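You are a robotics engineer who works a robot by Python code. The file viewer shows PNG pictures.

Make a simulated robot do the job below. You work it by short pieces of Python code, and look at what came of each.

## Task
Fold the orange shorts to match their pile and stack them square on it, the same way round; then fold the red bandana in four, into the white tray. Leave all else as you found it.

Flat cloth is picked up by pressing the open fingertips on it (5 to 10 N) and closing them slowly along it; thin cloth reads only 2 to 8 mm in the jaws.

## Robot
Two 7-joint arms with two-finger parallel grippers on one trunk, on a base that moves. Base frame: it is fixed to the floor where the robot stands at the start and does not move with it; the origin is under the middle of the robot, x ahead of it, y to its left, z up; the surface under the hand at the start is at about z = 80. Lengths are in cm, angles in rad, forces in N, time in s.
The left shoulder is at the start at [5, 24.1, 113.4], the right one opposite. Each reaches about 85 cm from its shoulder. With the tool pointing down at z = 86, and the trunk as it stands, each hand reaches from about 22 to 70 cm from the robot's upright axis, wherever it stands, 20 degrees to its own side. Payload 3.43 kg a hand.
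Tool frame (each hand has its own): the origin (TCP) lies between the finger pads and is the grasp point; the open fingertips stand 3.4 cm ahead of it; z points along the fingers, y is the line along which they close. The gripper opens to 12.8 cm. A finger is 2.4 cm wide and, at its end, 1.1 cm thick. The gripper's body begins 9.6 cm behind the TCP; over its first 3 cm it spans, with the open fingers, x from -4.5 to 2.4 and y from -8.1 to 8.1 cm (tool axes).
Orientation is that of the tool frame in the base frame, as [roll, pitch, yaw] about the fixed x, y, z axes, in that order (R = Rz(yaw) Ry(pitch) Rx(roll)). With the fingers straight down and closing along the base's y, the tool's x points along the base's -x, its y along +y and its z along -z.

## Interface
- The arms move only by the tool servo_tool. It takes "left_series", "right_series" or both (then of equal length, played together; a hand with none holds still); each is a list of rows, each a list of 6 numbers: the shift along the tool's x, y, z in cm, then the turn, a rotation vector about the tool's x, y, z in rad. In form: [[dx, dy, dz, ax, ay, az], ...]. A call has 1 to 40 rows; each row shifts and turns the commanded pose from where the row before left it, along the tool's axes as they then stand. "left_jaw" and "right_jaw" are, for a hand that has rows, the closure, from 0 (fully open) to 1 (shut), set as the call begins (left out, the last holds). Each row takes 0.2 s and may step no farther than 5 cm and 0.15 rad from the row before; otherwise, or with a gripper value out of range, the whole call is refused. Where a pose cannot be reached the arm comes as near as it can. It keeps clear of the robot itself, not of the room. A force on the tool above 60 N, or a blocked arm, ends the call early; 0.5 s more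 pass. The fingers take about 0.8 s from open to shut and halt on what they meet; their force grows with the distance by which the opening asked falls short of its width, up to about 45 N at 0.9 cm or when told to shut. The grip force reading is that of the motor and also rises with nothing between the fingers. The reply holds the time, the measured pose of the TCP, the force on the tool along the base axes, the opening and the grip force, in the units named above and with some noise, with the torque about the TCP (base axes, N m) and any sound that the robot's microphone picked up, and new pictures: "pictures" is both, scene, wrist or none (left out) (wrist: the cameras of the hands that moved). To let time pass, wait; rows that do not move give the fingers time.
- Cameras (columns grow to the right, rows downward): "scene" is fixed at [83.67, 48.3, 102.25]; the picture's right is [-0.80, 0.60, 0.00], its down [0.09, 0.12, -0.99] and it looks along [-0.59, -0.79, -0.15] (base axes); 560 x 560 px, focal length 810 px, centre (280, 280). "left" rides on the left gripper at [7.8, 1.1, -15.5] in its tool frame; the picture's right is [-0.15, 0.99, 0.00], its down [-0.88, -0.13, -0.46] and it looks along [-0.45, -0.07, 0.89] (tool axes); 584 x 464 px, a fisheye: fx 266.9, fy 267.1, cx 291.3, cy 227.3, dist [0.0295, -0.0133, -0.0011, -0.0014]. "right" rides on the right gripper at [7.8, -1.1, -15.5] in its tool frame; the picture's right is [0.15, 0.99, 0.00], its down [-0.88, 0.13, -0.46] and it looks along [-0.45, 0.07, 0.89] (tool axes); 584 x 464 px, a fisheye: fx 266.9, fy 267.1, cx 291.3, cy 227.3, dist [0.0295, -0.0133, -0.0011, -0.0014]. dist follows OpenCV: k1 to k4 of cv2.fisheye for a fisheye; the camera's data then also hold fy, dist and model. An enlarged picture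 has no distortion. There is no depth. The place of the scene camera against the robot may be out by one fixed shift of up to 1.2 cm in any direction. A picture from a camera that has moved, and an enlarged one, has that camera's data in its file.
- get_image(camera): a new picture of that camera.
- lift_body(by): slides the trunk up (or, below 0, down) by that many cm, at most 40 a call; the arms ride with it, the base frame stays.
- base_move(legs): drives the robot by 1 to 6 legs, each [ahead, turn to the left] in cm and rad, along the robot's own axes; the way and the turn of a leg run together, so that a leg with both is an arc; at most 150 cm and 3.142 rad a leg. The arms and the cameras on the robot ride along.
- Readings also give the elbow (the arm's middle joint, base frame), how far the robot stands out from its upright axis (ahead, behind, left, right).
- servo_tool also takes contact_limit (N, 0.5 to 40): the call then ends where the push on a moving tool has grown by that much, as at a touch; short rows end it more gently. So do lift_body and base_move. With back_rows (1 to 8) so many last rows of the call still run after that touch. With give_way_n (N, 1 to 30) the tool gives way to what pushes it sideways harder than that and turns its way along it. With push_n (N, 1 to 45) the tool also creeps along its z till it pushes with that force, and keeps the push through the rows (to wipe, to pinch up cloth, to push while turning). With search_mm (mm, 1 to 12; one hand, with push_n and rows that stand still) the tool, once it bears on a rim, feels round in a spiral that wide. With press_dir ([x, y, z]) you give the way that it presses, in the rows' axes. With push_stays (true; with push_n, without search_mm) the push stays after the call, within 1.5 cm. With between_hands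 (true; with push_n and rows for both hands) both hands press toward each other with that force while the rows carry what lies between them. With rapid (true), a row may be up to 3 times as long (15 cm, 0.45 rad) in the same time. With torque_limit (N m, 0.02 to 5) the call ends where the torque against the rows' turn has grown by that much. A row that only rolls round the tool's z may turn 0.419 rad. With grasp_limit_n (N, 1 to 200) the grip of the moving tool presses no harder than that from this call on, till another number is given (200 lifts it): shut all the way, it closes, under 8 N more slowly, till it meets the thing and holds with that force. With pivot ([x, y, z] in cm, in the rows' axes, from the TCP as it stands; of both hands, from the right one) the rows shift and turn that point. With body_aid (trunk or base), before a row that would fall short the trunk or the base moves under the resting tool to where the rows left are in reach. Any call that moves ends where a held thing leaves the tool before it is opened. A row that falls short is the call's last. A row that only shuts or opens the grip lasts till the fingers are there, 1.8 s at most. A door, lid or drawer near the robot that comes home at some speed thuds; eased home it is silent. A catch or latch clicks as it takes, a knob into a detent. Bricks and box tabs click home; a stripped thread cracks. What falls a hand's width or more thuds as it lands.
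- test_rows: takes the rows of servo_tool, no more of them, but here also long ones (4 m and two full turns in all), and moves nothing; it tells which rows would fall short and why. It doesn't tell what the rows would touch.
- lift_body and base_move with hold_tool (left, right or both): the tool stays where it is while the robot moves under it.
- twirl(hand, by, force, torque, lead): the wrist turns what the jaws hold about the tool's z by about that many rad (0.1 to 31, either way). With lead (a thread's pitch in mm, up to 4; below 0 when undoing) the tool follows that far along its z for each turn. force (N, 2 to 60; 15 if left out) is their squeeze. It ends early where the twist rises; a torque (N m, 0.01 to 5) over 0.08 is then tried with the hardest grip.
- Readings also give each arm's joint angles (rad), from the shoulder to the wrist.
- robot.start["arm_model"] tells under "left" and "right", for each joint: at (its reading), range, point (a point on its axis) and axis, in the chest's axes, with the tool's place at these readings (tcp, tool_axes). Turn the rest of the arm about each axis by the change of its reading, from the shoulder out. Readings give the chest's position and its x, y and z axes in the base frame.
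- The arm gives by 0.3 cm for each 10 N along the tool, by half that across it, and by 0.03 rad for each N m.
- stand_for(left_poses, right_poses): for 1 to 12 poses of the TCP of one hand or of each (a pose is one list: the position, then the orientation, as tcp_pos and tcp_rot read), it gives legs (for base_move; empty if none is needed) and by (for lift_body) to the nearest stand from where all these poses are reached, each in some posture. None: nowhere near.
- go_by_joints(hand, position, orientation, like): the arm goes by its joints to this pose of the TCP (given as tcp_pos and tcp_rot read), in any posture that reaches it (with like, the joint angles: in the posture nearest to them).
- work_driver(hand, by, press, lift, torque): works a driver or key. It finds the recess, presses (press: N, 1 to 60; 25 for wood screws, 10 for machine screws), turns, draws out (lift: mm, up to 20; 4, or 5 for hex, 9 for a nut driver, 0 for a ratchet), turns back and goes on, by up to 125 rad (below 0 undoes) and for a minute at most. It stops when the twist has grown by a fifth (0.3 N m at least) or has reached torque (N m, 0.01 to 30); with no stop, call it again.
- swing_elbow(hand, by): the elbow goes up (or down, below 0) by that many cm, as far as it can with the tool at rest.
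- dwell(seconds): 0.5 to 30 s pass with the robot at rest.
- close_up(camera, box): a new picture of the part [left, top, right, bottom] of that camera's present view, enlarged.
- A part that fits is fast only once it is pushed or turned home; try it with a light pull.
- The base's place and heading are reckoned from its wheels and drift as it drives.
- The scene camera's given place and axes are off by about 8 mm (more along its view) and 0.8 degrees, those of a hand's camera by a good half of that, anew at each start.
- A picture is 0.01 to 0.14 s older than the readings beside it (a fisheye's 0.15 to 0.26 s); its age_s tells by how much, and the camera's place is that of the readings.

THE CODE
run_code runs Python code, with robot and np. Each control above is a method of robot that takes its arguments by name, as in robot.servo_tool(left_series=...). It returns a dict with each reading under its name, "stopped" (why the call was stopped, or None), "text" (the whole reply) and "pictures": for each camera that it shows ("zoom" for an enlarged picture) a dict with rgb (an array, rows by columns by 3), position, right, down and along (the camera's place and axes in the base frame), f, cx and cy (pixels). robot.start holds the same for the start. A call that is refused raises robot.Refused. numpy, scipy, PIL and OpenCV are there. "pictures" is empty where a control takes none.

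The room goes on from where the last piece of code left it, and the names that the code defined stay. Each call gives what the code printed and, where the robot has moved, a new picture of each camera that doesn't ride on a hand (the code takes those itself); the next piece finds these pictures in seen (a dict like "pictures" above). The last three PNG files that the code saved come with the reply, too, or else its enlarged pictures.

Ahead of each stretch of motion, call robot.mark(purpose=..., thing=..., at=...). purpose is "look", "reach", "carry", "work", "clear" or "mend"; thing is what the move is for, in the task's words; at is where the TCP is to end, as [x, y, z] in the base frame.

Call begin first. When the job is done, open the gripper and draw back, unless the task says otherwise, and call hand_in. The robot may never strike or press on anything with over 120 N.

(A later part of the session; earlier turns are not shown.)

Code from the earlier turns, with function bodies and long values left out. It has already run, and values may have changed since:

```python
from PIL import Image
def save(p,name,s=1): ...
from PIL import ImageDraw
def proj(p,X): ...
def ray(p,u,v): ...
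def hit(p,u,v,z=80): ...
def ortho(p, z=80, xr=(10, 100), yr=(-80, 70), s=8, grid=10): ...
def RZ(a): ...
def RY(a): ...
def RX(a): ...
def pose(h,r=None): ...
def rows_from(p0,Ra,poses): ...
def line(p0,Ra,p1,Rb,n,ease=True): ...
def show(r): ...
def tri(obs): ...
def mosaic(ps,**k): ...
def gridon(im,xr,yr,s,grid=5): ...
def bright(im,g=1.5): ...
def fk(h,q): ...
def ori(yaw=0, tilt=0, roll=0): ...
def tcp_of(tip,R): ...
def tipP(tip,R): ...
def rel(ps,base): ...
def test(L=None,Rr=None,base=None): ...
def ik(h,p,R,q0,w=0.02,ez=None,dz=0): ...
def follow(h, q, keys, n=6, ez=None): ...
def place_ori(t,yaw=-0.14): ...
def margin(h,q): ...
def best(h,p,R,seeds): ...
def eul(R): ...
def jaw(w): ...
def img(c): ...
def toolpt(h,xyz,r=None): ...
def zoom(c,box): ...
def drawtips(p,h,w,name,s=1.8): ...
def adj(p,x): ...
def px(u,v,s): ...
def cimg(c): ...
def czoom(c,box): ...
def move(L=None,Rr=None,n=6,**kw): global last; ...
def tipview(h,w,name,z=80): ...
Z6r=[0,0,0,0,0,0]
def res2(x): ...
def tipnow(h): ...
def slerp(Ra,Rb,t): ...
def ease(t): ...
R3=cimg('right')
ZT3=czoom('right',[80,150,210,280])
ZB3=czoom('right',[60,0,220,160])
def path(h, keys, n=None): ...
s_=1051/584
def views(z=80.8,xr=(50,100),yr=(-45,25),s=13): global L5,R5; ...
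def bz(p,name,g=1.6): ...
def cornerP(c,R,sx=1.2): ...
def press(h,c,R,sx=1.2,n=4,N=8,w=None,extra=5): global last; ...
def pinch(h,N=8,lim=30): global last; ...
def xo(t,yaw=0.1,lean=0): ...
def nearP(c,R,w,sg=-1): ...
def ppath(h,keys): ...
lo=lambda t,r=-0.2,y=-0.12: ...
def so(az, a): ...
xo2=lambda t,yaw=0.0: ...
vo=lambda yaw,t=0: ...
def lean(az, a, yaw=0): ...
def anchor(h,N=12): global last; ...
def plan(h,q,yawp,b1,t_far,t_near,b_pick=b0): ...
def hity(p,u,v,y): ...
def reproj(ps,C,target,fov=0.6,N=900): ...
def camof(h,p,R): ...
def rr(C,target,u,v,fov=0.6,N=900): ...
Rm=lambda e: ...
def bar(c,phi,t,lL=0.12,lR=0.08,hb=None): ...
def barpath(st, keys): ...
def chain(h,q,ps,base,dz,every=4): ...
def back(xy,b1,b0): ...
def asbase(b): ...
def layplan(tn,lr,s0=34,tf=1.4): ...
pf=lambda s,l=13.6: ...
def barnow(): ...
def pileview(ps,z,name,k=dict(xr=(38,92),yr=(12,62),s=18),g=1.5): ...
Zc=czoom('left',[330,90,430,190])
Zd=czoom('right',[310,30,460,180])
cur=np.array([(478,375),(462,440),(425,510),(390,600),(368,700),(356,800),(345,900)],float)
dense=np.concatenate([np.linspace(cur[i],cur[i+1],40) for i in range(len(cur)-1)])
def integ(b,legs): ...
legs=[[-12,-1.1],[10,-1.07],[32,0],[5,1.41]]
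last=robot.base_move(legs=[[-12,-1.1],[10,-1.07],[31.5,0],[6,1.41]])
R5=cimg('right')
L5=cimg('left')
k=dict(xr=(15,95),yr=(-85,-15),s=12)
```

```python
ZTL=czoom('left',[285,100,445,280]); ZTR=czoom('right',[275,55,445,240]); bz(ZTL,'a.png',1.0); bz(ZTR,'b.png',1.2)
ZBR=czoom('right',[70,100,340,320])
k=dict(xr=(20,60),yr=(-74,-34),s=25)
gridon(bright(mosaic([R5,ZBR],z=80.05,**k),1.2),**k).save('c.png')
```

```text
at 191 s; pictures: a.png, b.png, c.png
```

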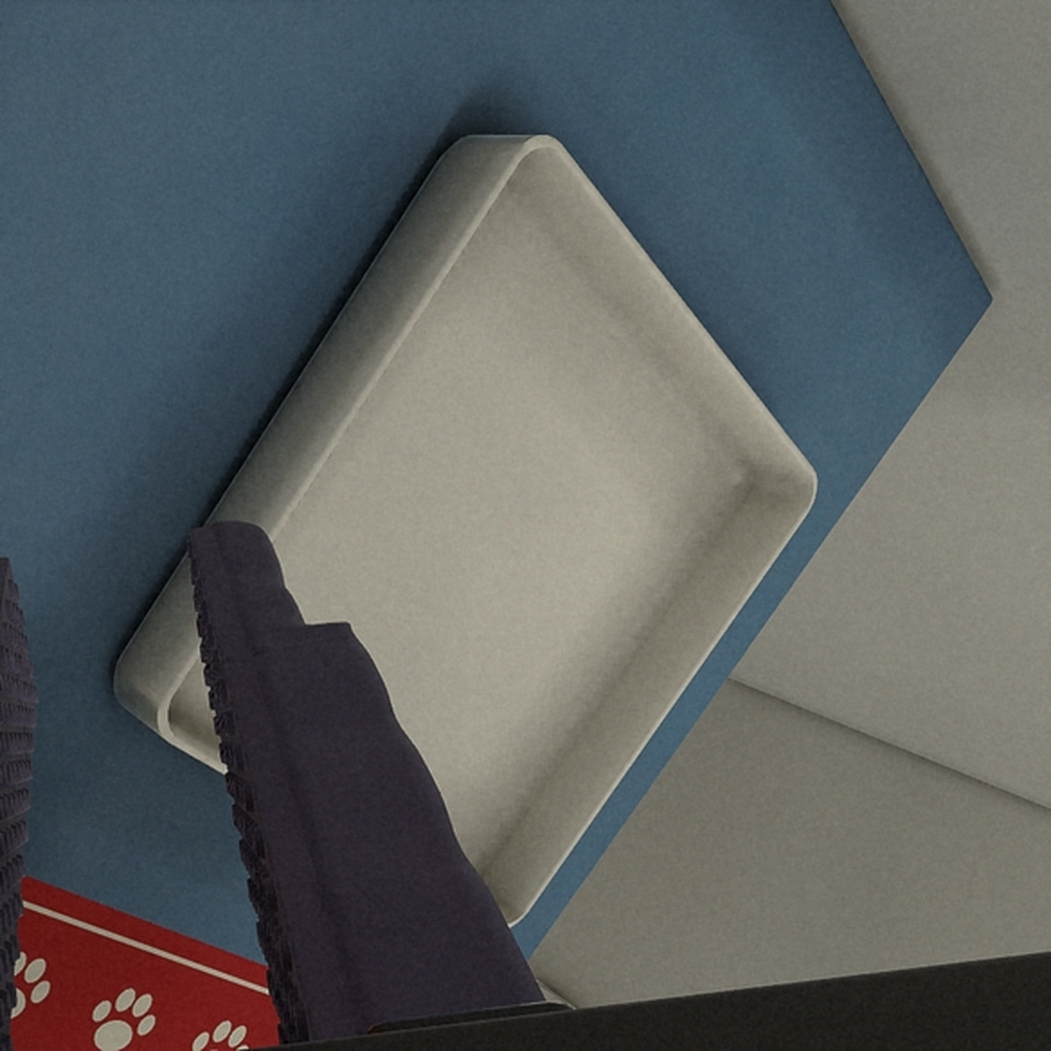

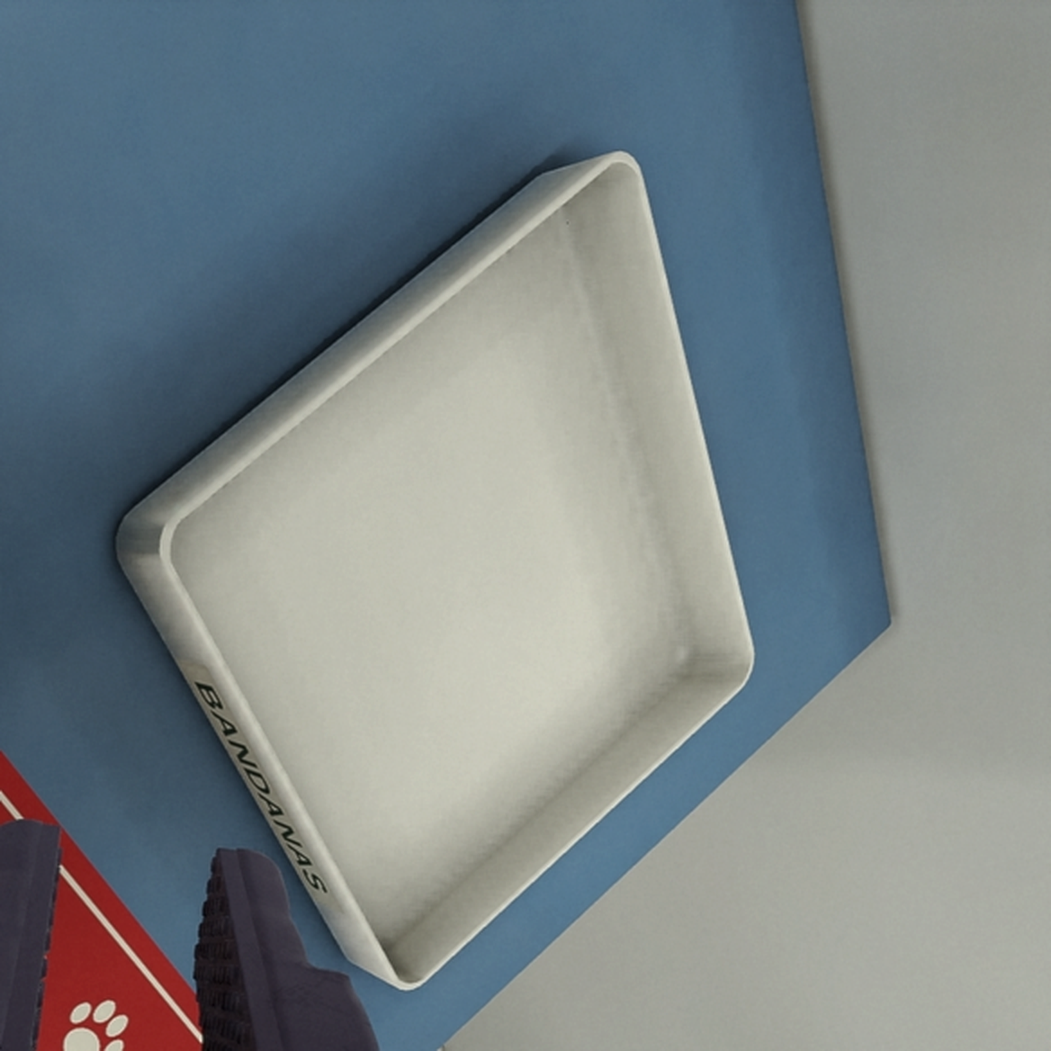

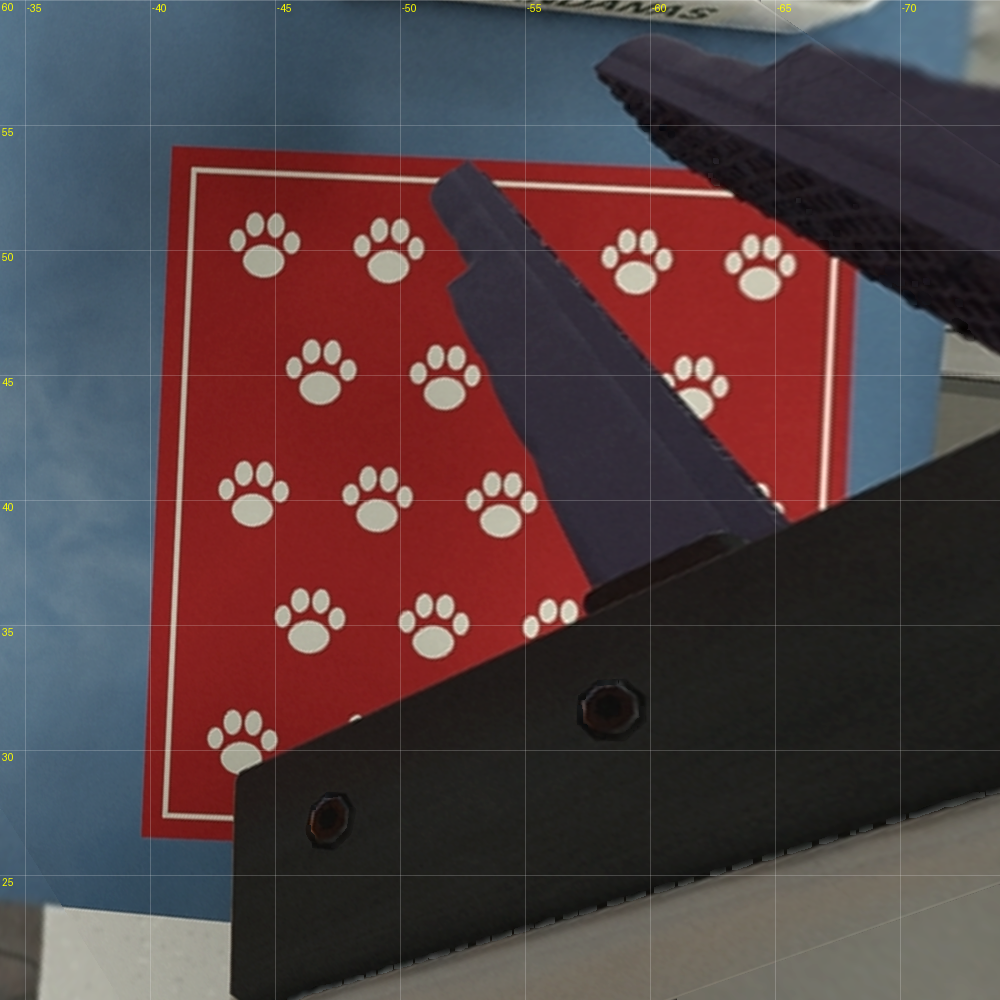

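```python
TC=[]
for a_,b_ in [((160,722),(163,545)),((545,136),(630,155)),((816,487),(751,672)),((513,924),(406,989))]:
    X,e=tri([(ZTL,*px(*a_,s_)),(ZTR,*px(*b_,s_))]); TC.append(X); print(X,e, hit(ZTL,*px(*a_,s_),83).round(1),hit(ZTR,*px(*b_,s_),83).round(1))
BC=np.array([39.75,-54.0]); BA=-0.045
HB=11.3
phi1=BA-np.pi/2
def bp(c,phi,t,hb,lL,lR,flip=False):
    c=np.array(c,float); Q=RZ(phi); e=Q@np.array([1,0,0.])
    return tipP(c-hb*e,Q@RX(t)@vo(0,lL)),tipP(c+hb*e,Q@RX(t)@vo(-np.pi if flip else 0,lR))
def bpath(st,keys,flip=False):
    # state: x,y,z,phi,t,hb,lL,lR
    L=[];Rr=[];a=np.array(st,float)
    for b,m in keys:
        b=np.array(b,float)
        for i in range(1,m+1):
            s=a+(b-a)*i/m; l,r=bp(s[:3],*s[3:],flip=flip); L.append(l);Rr.append(r)
        a=b
    return L,Rr
g0=(*BC,85,phi1,0,HB,0.05,-0.05); l0,r0=bp(g0[:3],*g0[3:])
PL=ppath('left',[(l0,9)]); PR=ppath('right',[(r0,9)])
L1_,R1_=bpath(g0,[((*BC,80.2,phi1,0,HB,0.05,-0.05),1),((*BC,94,phi1,0.1,HB,0.05,-0.05),1),((60,-32,94,phi1,0.9,HB,0.05,-0.05),2),((52,-32,90,phi1,0.9,HB,0.05,-0.05),1),((42,-32,81.5,phi1,0.6,HB,0.05,-0.05),1),((44,-32,90,phi1,0.3,HB,0.05,-0.05),1)])
g2=(47,-32,86,BA,0,4.6,0.25,-0.25); l2,r2=bp(g2[:3],*g2[3:],flip=True)
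L2_=line(*L1_[-1],*l2,3,False); R2_=line(*R1_[-1],*r2,3,False)
L3_,R3_=bpath(g2,[((47,-32,80.2,BA,0,4.6,0.25,-0.25),1),((47,-32,95,BA,0,4.6,0.25,-0.25),1),((65,-45,97,-0.9,0.5,4.6,0.25,-0.25),2),((82,-58.5,95,-1.667,1.1,4.6,0.25,-0.25),2),((75,-57.8,92,-1.667,1.0,4.6,0.25,-0.25),1),((64,-56.8,82,-1.667,0.5,4.6,0.25,-0.25),2)],flip=True)
LL=PL+L1_+L2_+L3_; RRr=PR+R1_+R2_+R3_
print(len(LL),test(LL,RRr)[:700])
```

```text
[ 61.  -47.6  82.3] [0.1, 0.1] [ 61.  -46.9  83. ] [ 60.8 -47.4  83. ]
[ 80.8 -49.5  82.4] [0.01, 0.01] [ 80.5 -49.   83. ] [ 80.2 -49.2  83. ]
[ 79.1 -69.5  81.7] [0.14, 0.14] [ 78.5 -67.5  83. ] [ 78.1 -68.3  83. ]
[ 59.3 -67.6  81.6] [0.08, 0.08] [ 59.6 -65.6  83. ] [ 58.9 -66.3  83. ]
28 left hand would fall short: row 22 (row 22: the arm would meet the other arm; short by 9.4 cm and 0.436 rad; the last pose is in reach with the trunk moved by -15.0 cm; with body_aid the robot looks for a place from which the rows are in reach)
right hand would fall short: row 18, 19, 20, 21, 22, 23 (row 18: the arm would meet the robot's body; short by 2.3 cm and 0.244 rad; another posture of the arm reaches the last pose; with body_aid the robot looks for a place from which the rows are in reach)
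at 191 s; pictures: scene
```

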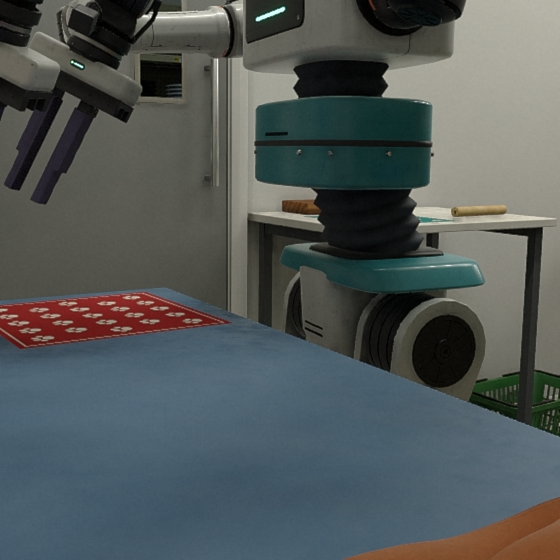

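```python
def fullplan(yc,ln,dz=0,xs=45.5,hb2=4.6):
    L1_,R1_=bpath(g0,[((*BC,80.2,phi1,0,HB,0.05,-0.05),1),((*BC,94,phi1,0.1,HB,0.05,-0.05),1),((xs+10.5,yc,93,phi1,0.8,HB,0.05,-0.05),1),((xs-5,yc,81.5,phi1,0.55,HB,0.05,-0.05),2),((xs-4,yc,90,phi1,0.3,HB,0.05,-0.05),1)])
    g2=(xs,yc,86,BA,0,hb2,ln+.05,-ln+.05); l2,r2=bp(g2[:3],*g2[3:],flip=True)
    L2_=line(*L1_[-1],*l2,4,False); R2_=line(*R1_[-1],*r2,4,False)
    e=(hb2,ln+.05,-ln+.05)
    L3_,R3_=bpath(g2,[((xs,yc,80.2,BA,0,*e),1),((xs,yc,95,BA,0,*e),1),((62,-54,97,-0.9,0.5,*e),3),((82,-59.3,94,-1.667,1.1,*e),3),((75,-58.6,91,-1.667,1.0,*e),1),((64.5,-57.6,82,-1.667,0.6,*e),2)],flip=True)
    LL=[l0]+L1_+L2_+L3_; RRr=[r0]+R1_+R2_+R3_
    sh=lambda ps:[(p+[0,0,dz],R) for p,R in ps]
    return test(sh(LL),sh(RRr))
for yc,ln,dz in [(-47,0.25,0),(-52,0.25,0),(-47,0.25,9),(-52,0.25,9),(-52,0.33,9)]:
    print(yc,ln,dz,fullplan(yc,ln,dz)[:420],'\n')
```

```text
-47 0.25 0 every row is in reach 

-52 0.25 0 every row is in reach 

-47 0.25 9 left hand would fall short: row 6 (row 6: joint 4 at its end (1 is at the shoulder); short by 0.9 cm and 0.017 rad; the last pose is in reach with the trunk moved by -10.0 cm; with body_aid the robot looks for a place from which the rows are in reach) 

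-52 0.25 9 every row is in reach 

-52 0.33 9 every row is in reach
at 191 s; pictures: scene
```

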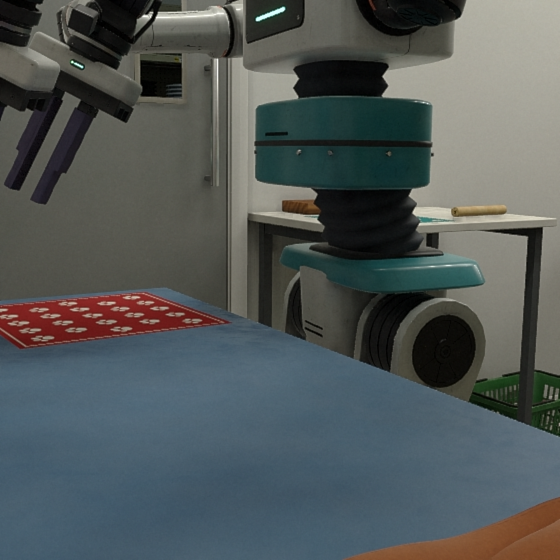

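```python
g0=(*BC,83.5,phi1,0,HB,0.0,0.0); l0,r0=bp(g0[:3],*g0[3:])
PR=path('right',[((42,-62,90),slerp(pose('right')[1],r0[1],.8),8),(r0[0]+r0[1]@[0,0,3.4],r0[1],4)])
PL=path('left',[((45,-41,90),slerp(pose('left')[1],l0[1],.8),8),(l0[0]+l0[1]@[0,0,3.4],l0[1],4)])
t=test(PL,PR);print(t[:300])
def tv(h,w,name,z=80.05,box=(215,120,375,280)):
    p=czoom(h,list(box)); im=bright(Image.fromarray(p['rgb']).resize((1051,1051),Image.LANCZOS),1.5 if h=='left' else 1.2); d=ImageDraw.Draw(im)
    for sg in (-1,1):
        pts=[toolpt(h,[x,sg*y,3.4]) for x,y in [(-1.2,w/2),(1.2,w/2),(1.2,w/2+1.1),(-1.2,w/2+1.1),(-1.2,w/2)]]
        d.line([tuple((proj(p,q)+.5)*1.8) for q in pts],fill=(0,255,0))
        d.line([tuple((proj(p,[q[0],q[1],z])+.5)*1.8) for q in pts],fill=(0,255,255))
    pts=[toolpt(h,[x,0,3.4]) for x in (-8,8)]
    d.line([tuple((proj(p,[q[0],q[1],z])+.5)*1.8) for q in pts],fill=(255,255,0))
    im.save(name); return p
if t.startswith('every'):
    robot.mark(purpose='reach',thing='red bandana',at=[39.2,-65.3,83.5])
    move(PL,PR,left_jaw=jaw(4.0),right_jaw=jaw(4.0))
    Za=tv('left',4.0,'a.png'); Zb=tv('right',4.0,'b.png')
    R5=cimg('right');L5=cimg('left')
    k=dict(xr=(22,58),yr=(-72,-36),s=15)
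    a=gridon(bright(mosaic([L5],z=80.05,**k),1.4),**k); b=gridon(bright(mosaic([R5],z=80.05,**k),1.2),**k)
    im=Image.new('RGB',(a.width*2,a.height));im.paste(a,(0,0));im.paste(b,(a.width,0));im.save('m1.png')
```

```text
every row is in reach
t 193.7 stopped None
left [40.24, -42.76, 86.85] [3.14, -0.002, 1.524] F [-0.1, 0.4, 1.6] w 3.98 g 0.1 el [43.5, -18.4, 127.6]
right [39.22, -65.3, 86.89] [-3.14, -0.004, 1.525] F [1.0, 2.1, 1.4] w 3.98 g 0.0 el [21.2, -89.0, 114.7]
chest [2.55, -41.23, 122.58] base [2.6, -41.42, -0.228]
at 194 s; pictures: scene, a.png, b.png, m1.png
```

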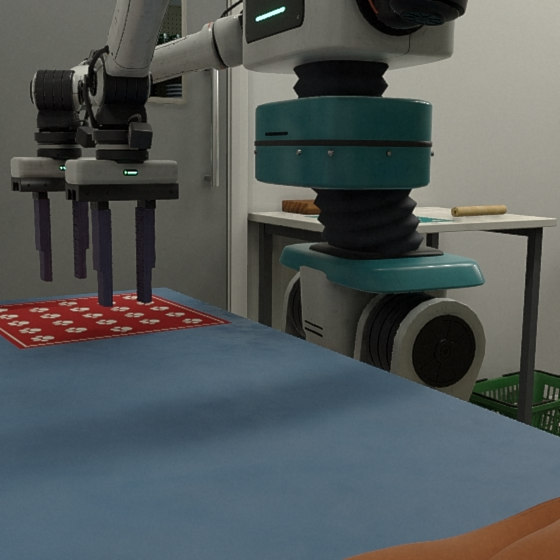

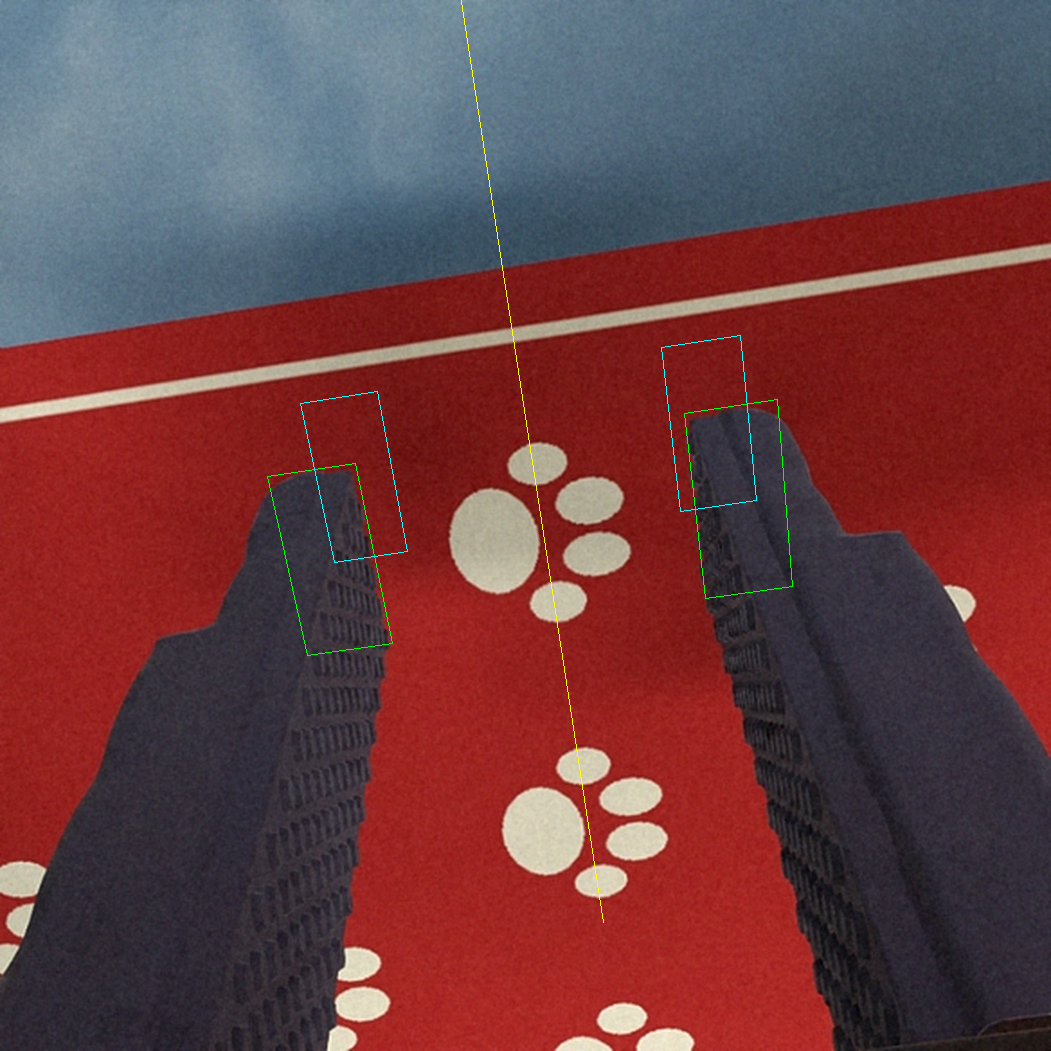

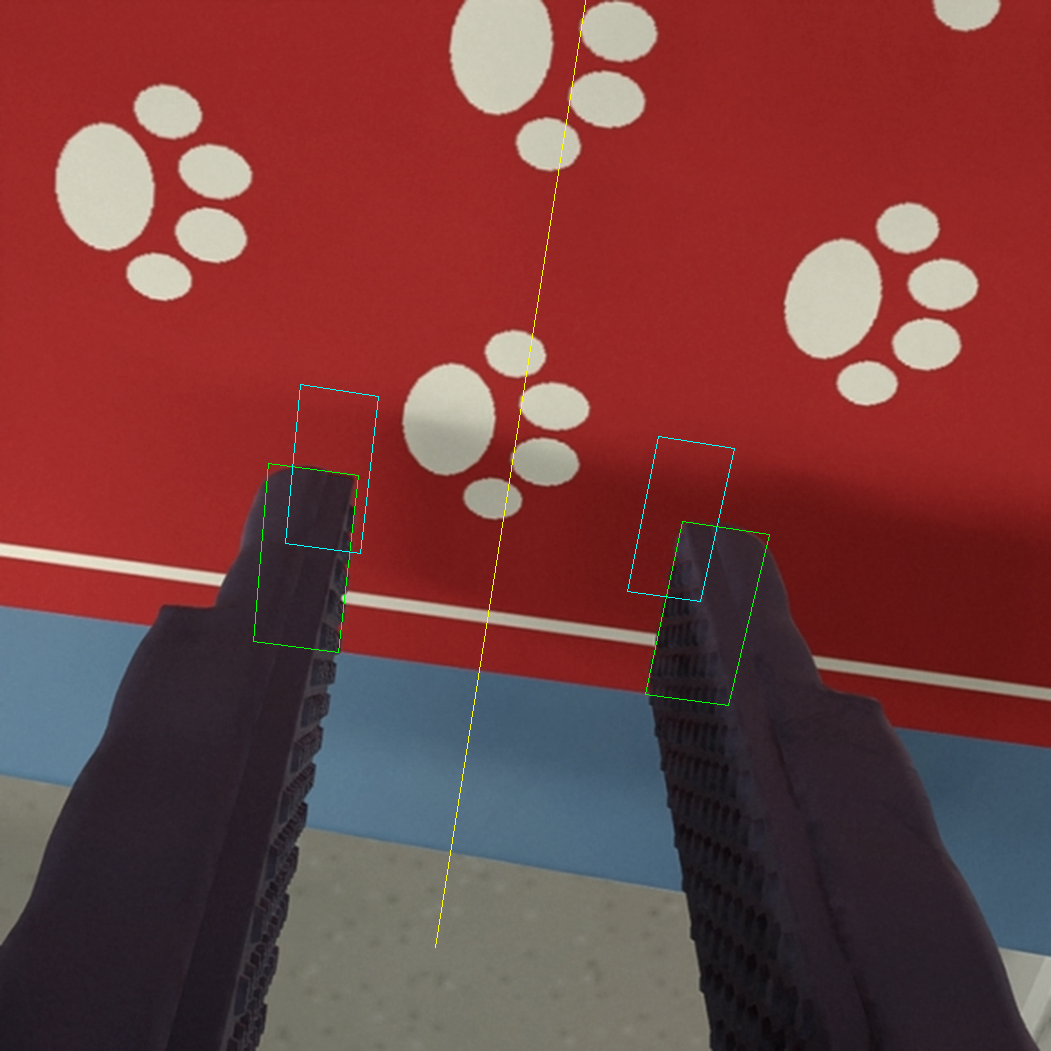

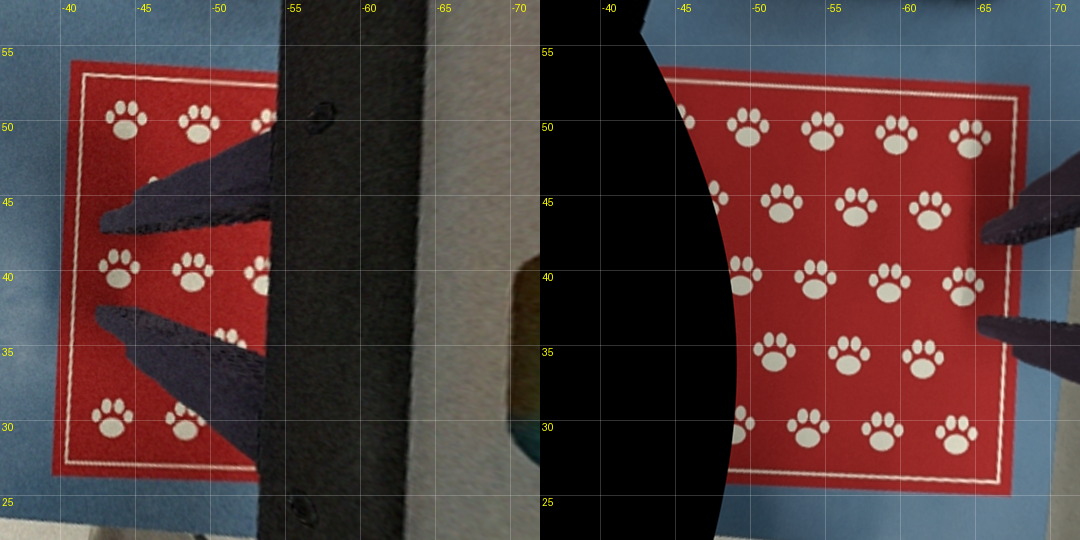

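```python
PL=path('left',[((40.08,-42.7,80.6),l0[1],3)]); PR=path('right',[((38.8,-65.3,80.6),r0[1],3)])
robot.mark(purpose='reach',thing='red bandana',at=[38.8,-65.3,83.5])
move(PL,PR)
last=robot.servo_tool(left_series=[[0,0,0.2,0,0,0]]+[Z6r]*5,right_series=[[0,0,0.2,0,0,0]]+[Z6r]*5,push_n=7); show(last)
print(tipnow('left'),tipnow('right'))
if min(last['left_ft_force'][2],last['right_ft_force'][2])>5:
    robot.mark(purpose='work',thing='red bandana',at=list(map(float,pose('right')[0])))
    last=robot.servo_tool(left_series=[Z6r]*4,right_series=[Z6r]*4,left_jaw=1,right_jaw=1,push_n=7,grasp_limit_n=30); show(last)
Za=czoom('left',[215,120,375,280]); bz(Za,'a.png',1.5); Zb=czoom('right',[215,120,375,280]); bz(Zb,'b.png',1.2)
R5=cimg('right');L5=cimg('left')
def both(z,k,name='m1.png'):
    a=gridon(bright(mosaic([L5],z=z,**k),1.4),**k); b=gridon(bright(mosaic([R5],z=z,**k),1.2),**k)
    im=Image.new('RGB',(a.width*2,a.height));im.paste(a,(0,0));im.paste(b,(a.width,0));im.save(name)
both(80.05,dict(xr=(22,58),yr=(-72,-36),s=15))
```

```text
t 194.7 stopped None
left [40.03, -42.64, 84.04] [-3.136, 0.003, 1.531] F [-0.5, -0.5, 0.4] w 3.98 g 0.1 el [43.8, -18.5, 125.2]
right [38.8, -65.28, 83.99] [3.136, 0.003, 1.525] F [1.5, 2.2, 1.6] w 3.98 g 0.1 el [20.9, -88.8, 113.3]
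chest [2.56, -41.22, 122.35] base [2.6, -41.41, -0.228]
t 196.1 stopped None
left [40.06, -42.63, 83.46] [-3.14, 0.004, 1.532] F [-0.3, 0.5, 6.7] w 3.98 g 0.0 el [43.9, -18.6, 124.8]
right [38.8, -65.29, 83.46] [3.138, 0.003, 1.525] F [0.3, -0.5, 6.7] w 3.98 g 0.3 el [20.9, -88.7, 113.1]
chest [2.51, -41.2, 122.37] base [2.6, -41.41, -0.228]
[ 40.05406156 -42.64337968  80.06003151] [ 38.81173523 -65.30074843  80.06003724]
t 198.7 stopped None
left [40.04, -42.7, 83.46] [3.14, 0.003, 1.529] F [-1.6, -0.2, 8.1] w 0.0 g 23.5 el [43.9, -18.7, 124.8]
right [38.83, -65.24, 83.45] [3.136, 0.0, 1.531] F [1.5, 1.1, 7.5] w 0.0 g 23.3 el [20.9, -88.7, 113.1]
chest [2.48, -41.2, 122.37] base [2.6, -41.41, -0.228]
at 199 s; pictures: scene, a.png, b.png, m1.png
```

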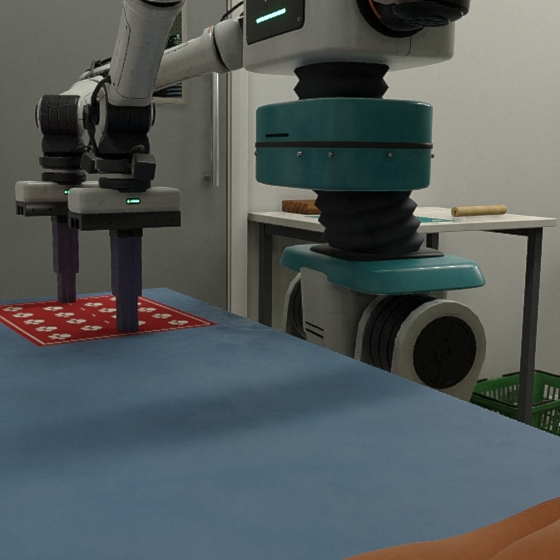

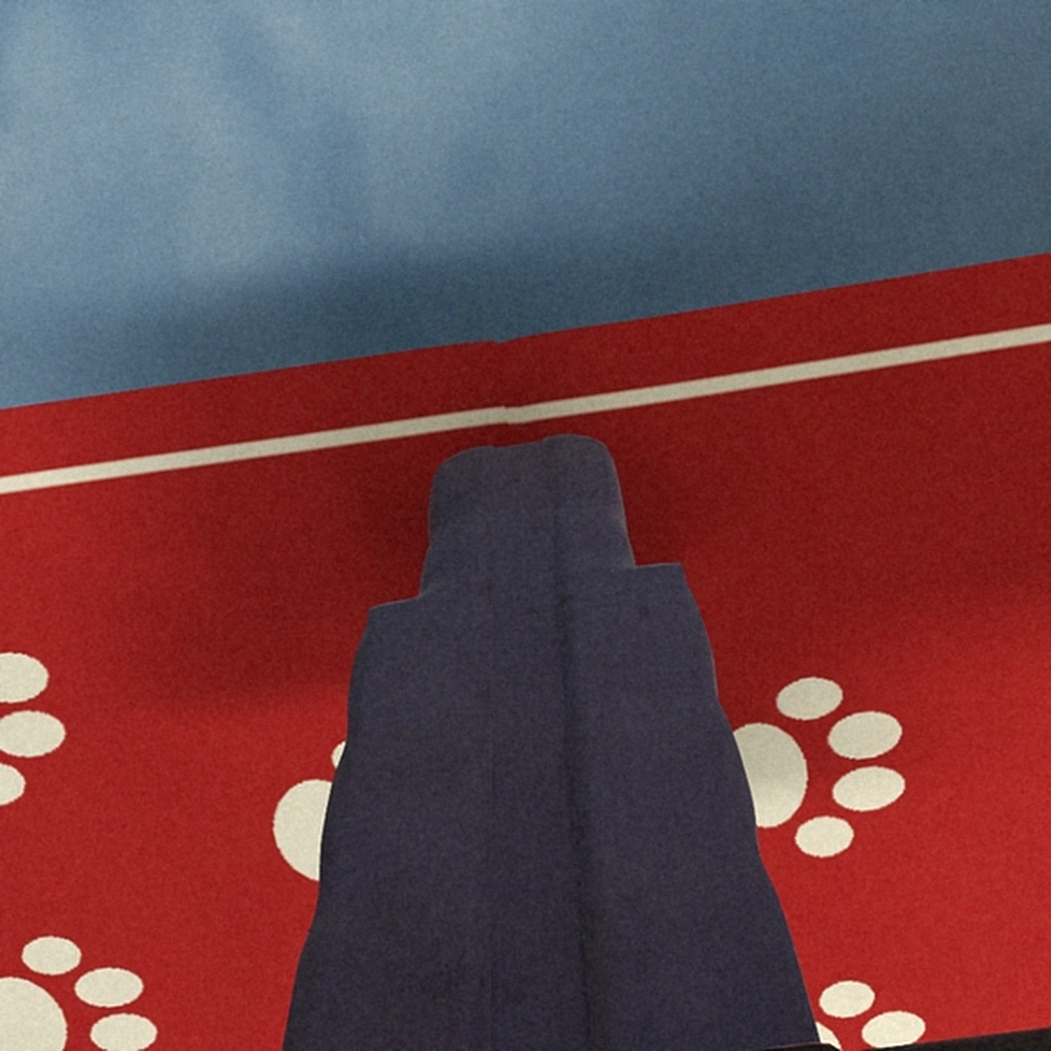

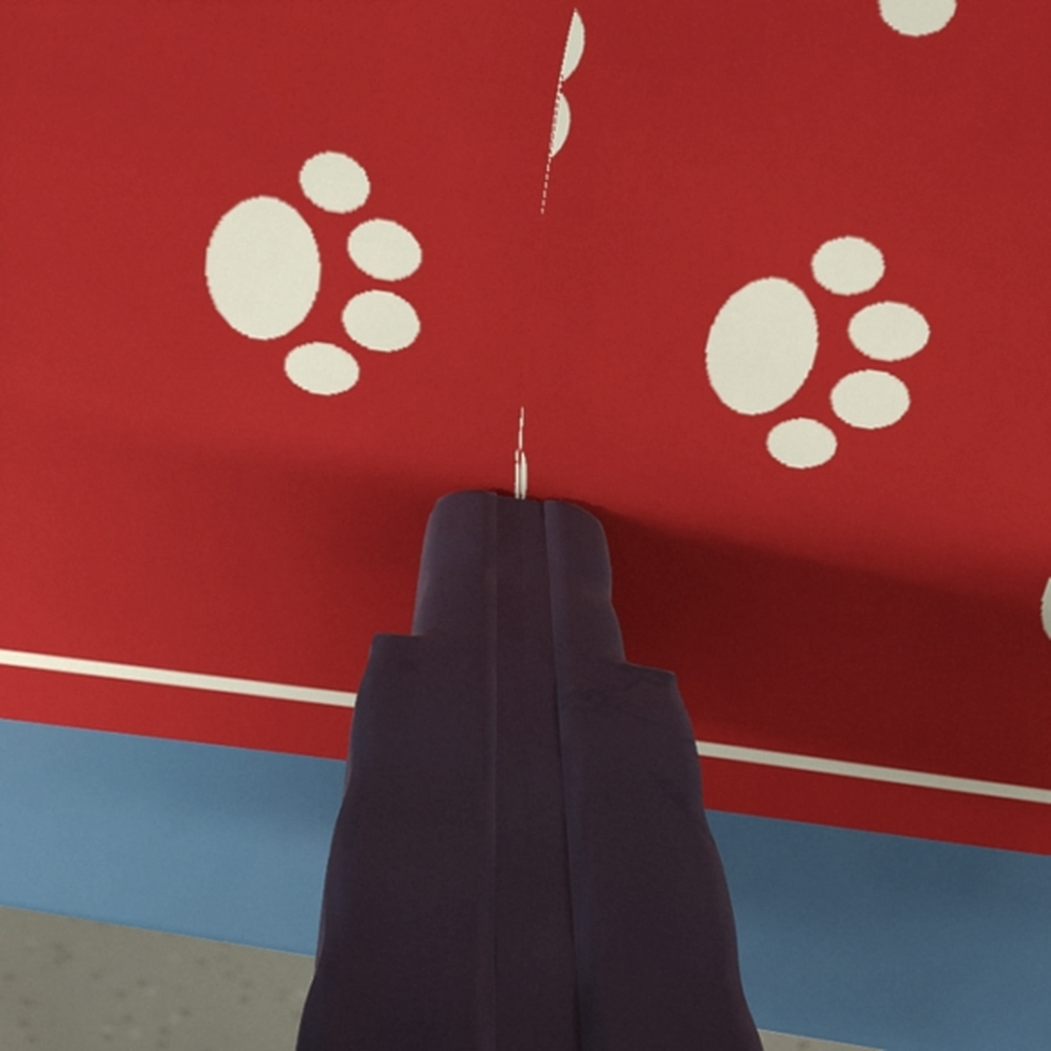

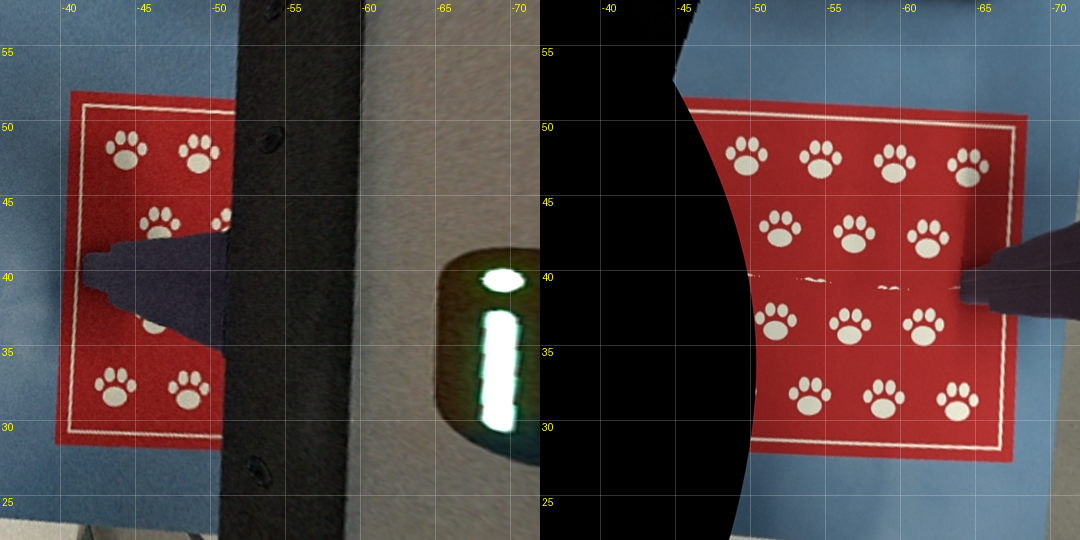

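```python
Zc=czoom('scene',[50,260,170,380]); bz(Zc,'a.png',1.3)
Zb=czoom('right',[270,60,340,200]); bz(Zb,'b.png',1.2)
Za=czoom('left',[270,155,310,195]); bz(Za,'c.png',1.8)
```

```text
at 199 s; pictures: a.png, b.png, c.png
```

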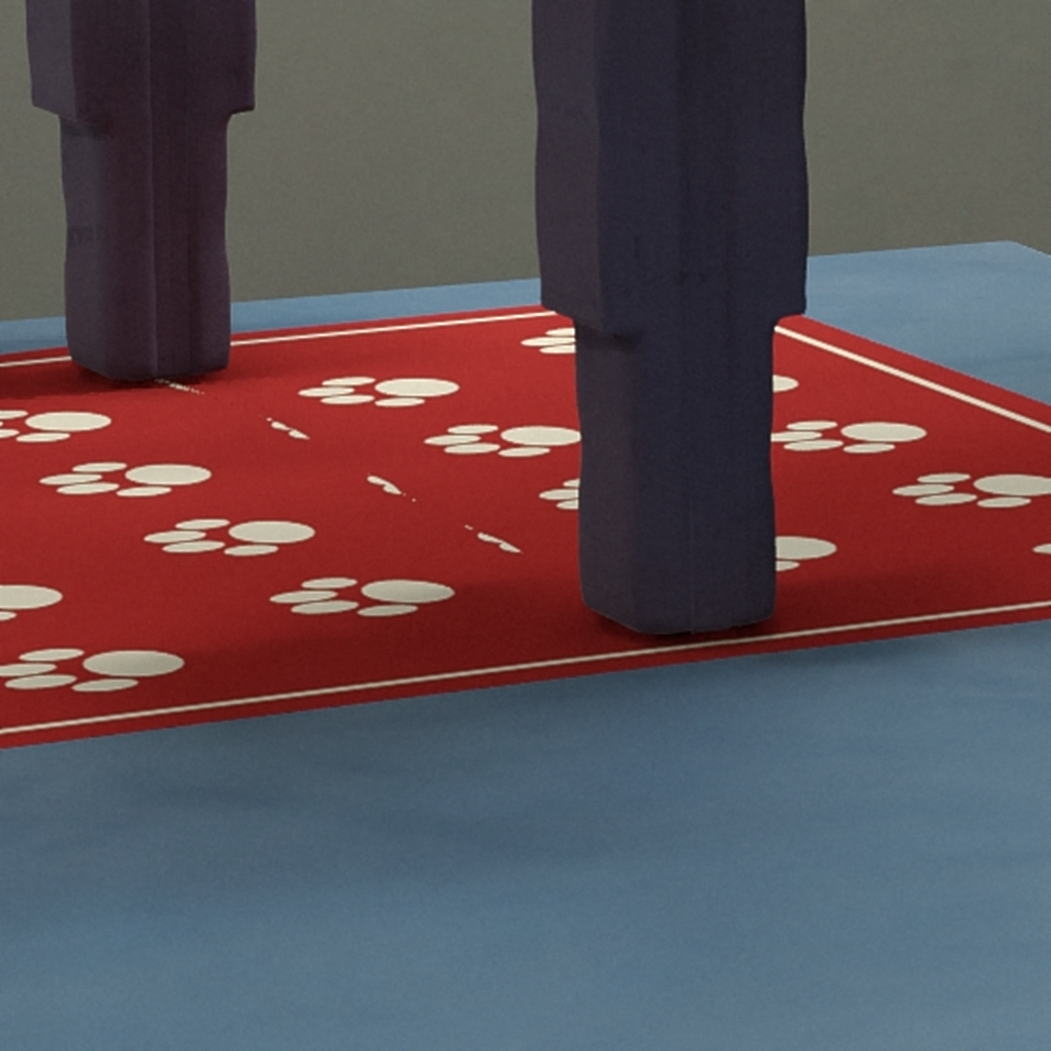

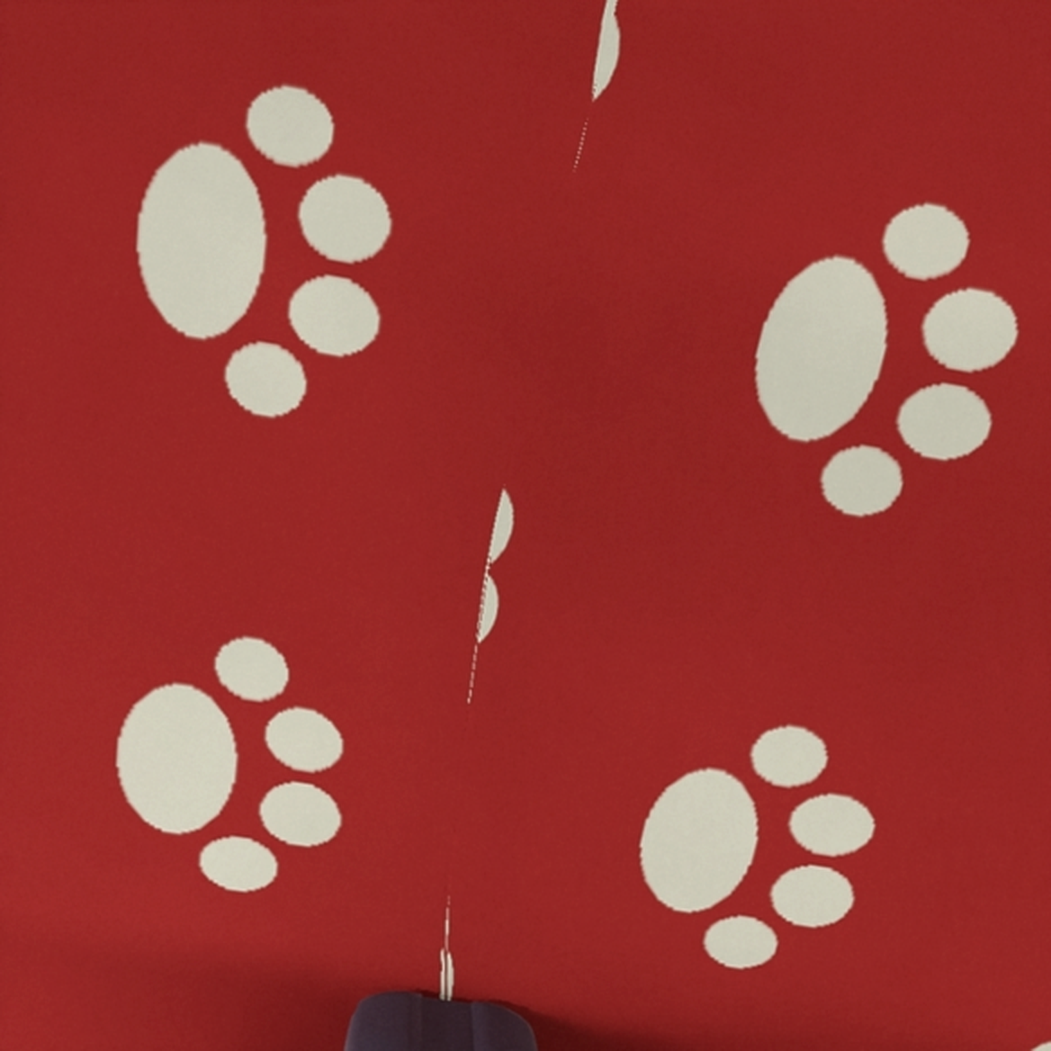

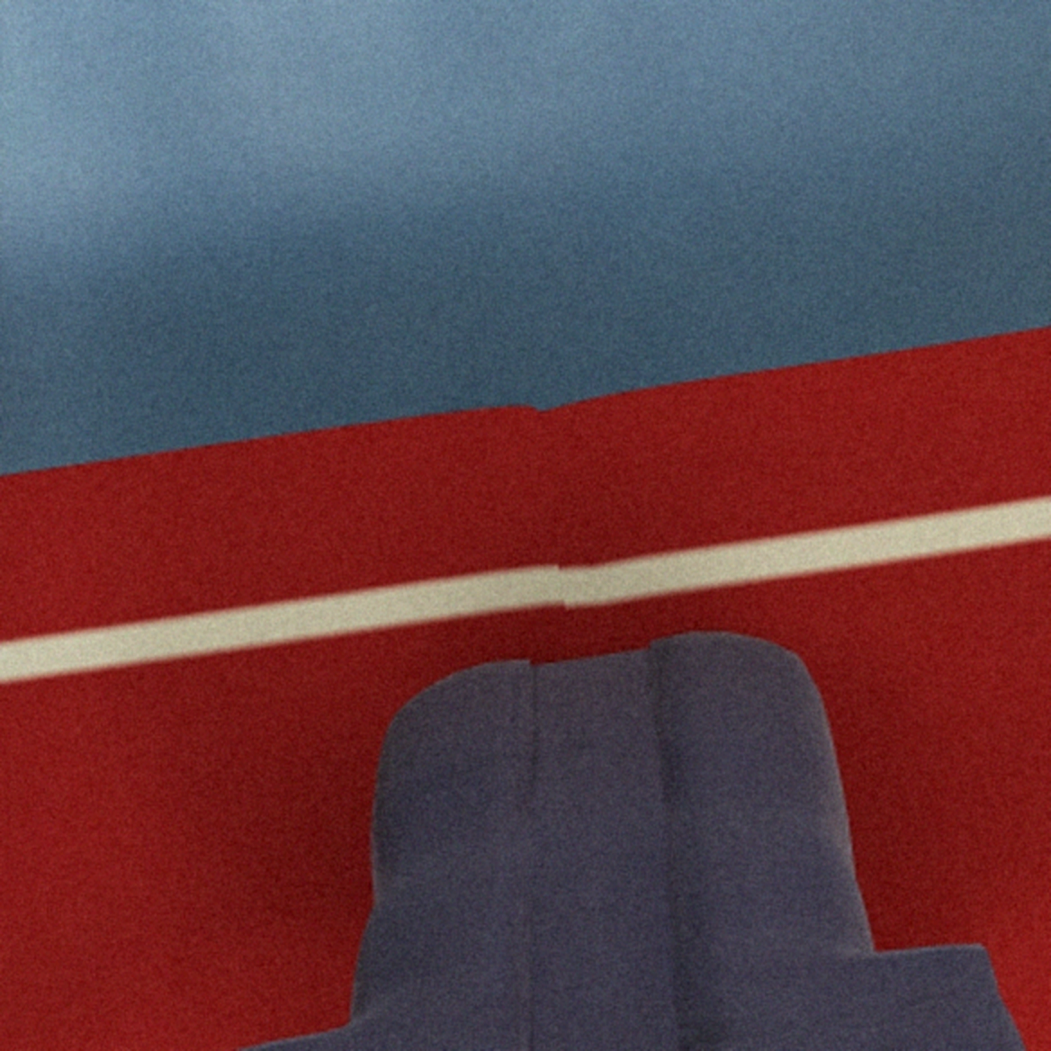

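```python
robot.mark(purpose='carry',thing='red bandana',at=[38.8,-65.3,86])
move(path('left',[((40.05,-42.7,82.6),l0[1],4)]),path('right',[((38.8,-65.3,82.6),r0[1],4)]))
Zc=czoom('scene',[0,200,240,440]); bz(Zc,'a.png',1.3)
R5=cimg('right');L5=cimg('left'); save(R5,'r.png',1.8)
both(80.05,dict(xr=(22,58),yr=(-72,-36),s=15))
```

```text
t 200.0 stopped None
left [40.08, -42.64, 85.76] [-3.136, -0.002, 1.529] F [-1.0, 0.0, -0.9] w 0.0 g 23.4 el [43.7, -18.0, 126.1]
right [38.8, -65.37, 85.76] [-3.14, 0.009, 1.52] F [1.2, 0.2, 2.2] w 0.0 g 22.7 el [21.0, -88.9, 114.1]
chest [2.56, -41.22, 122.36] base [2.6, -41.41, -0.228]
at 200 s; pictures: scene, a.png, r.png, m1.png
```

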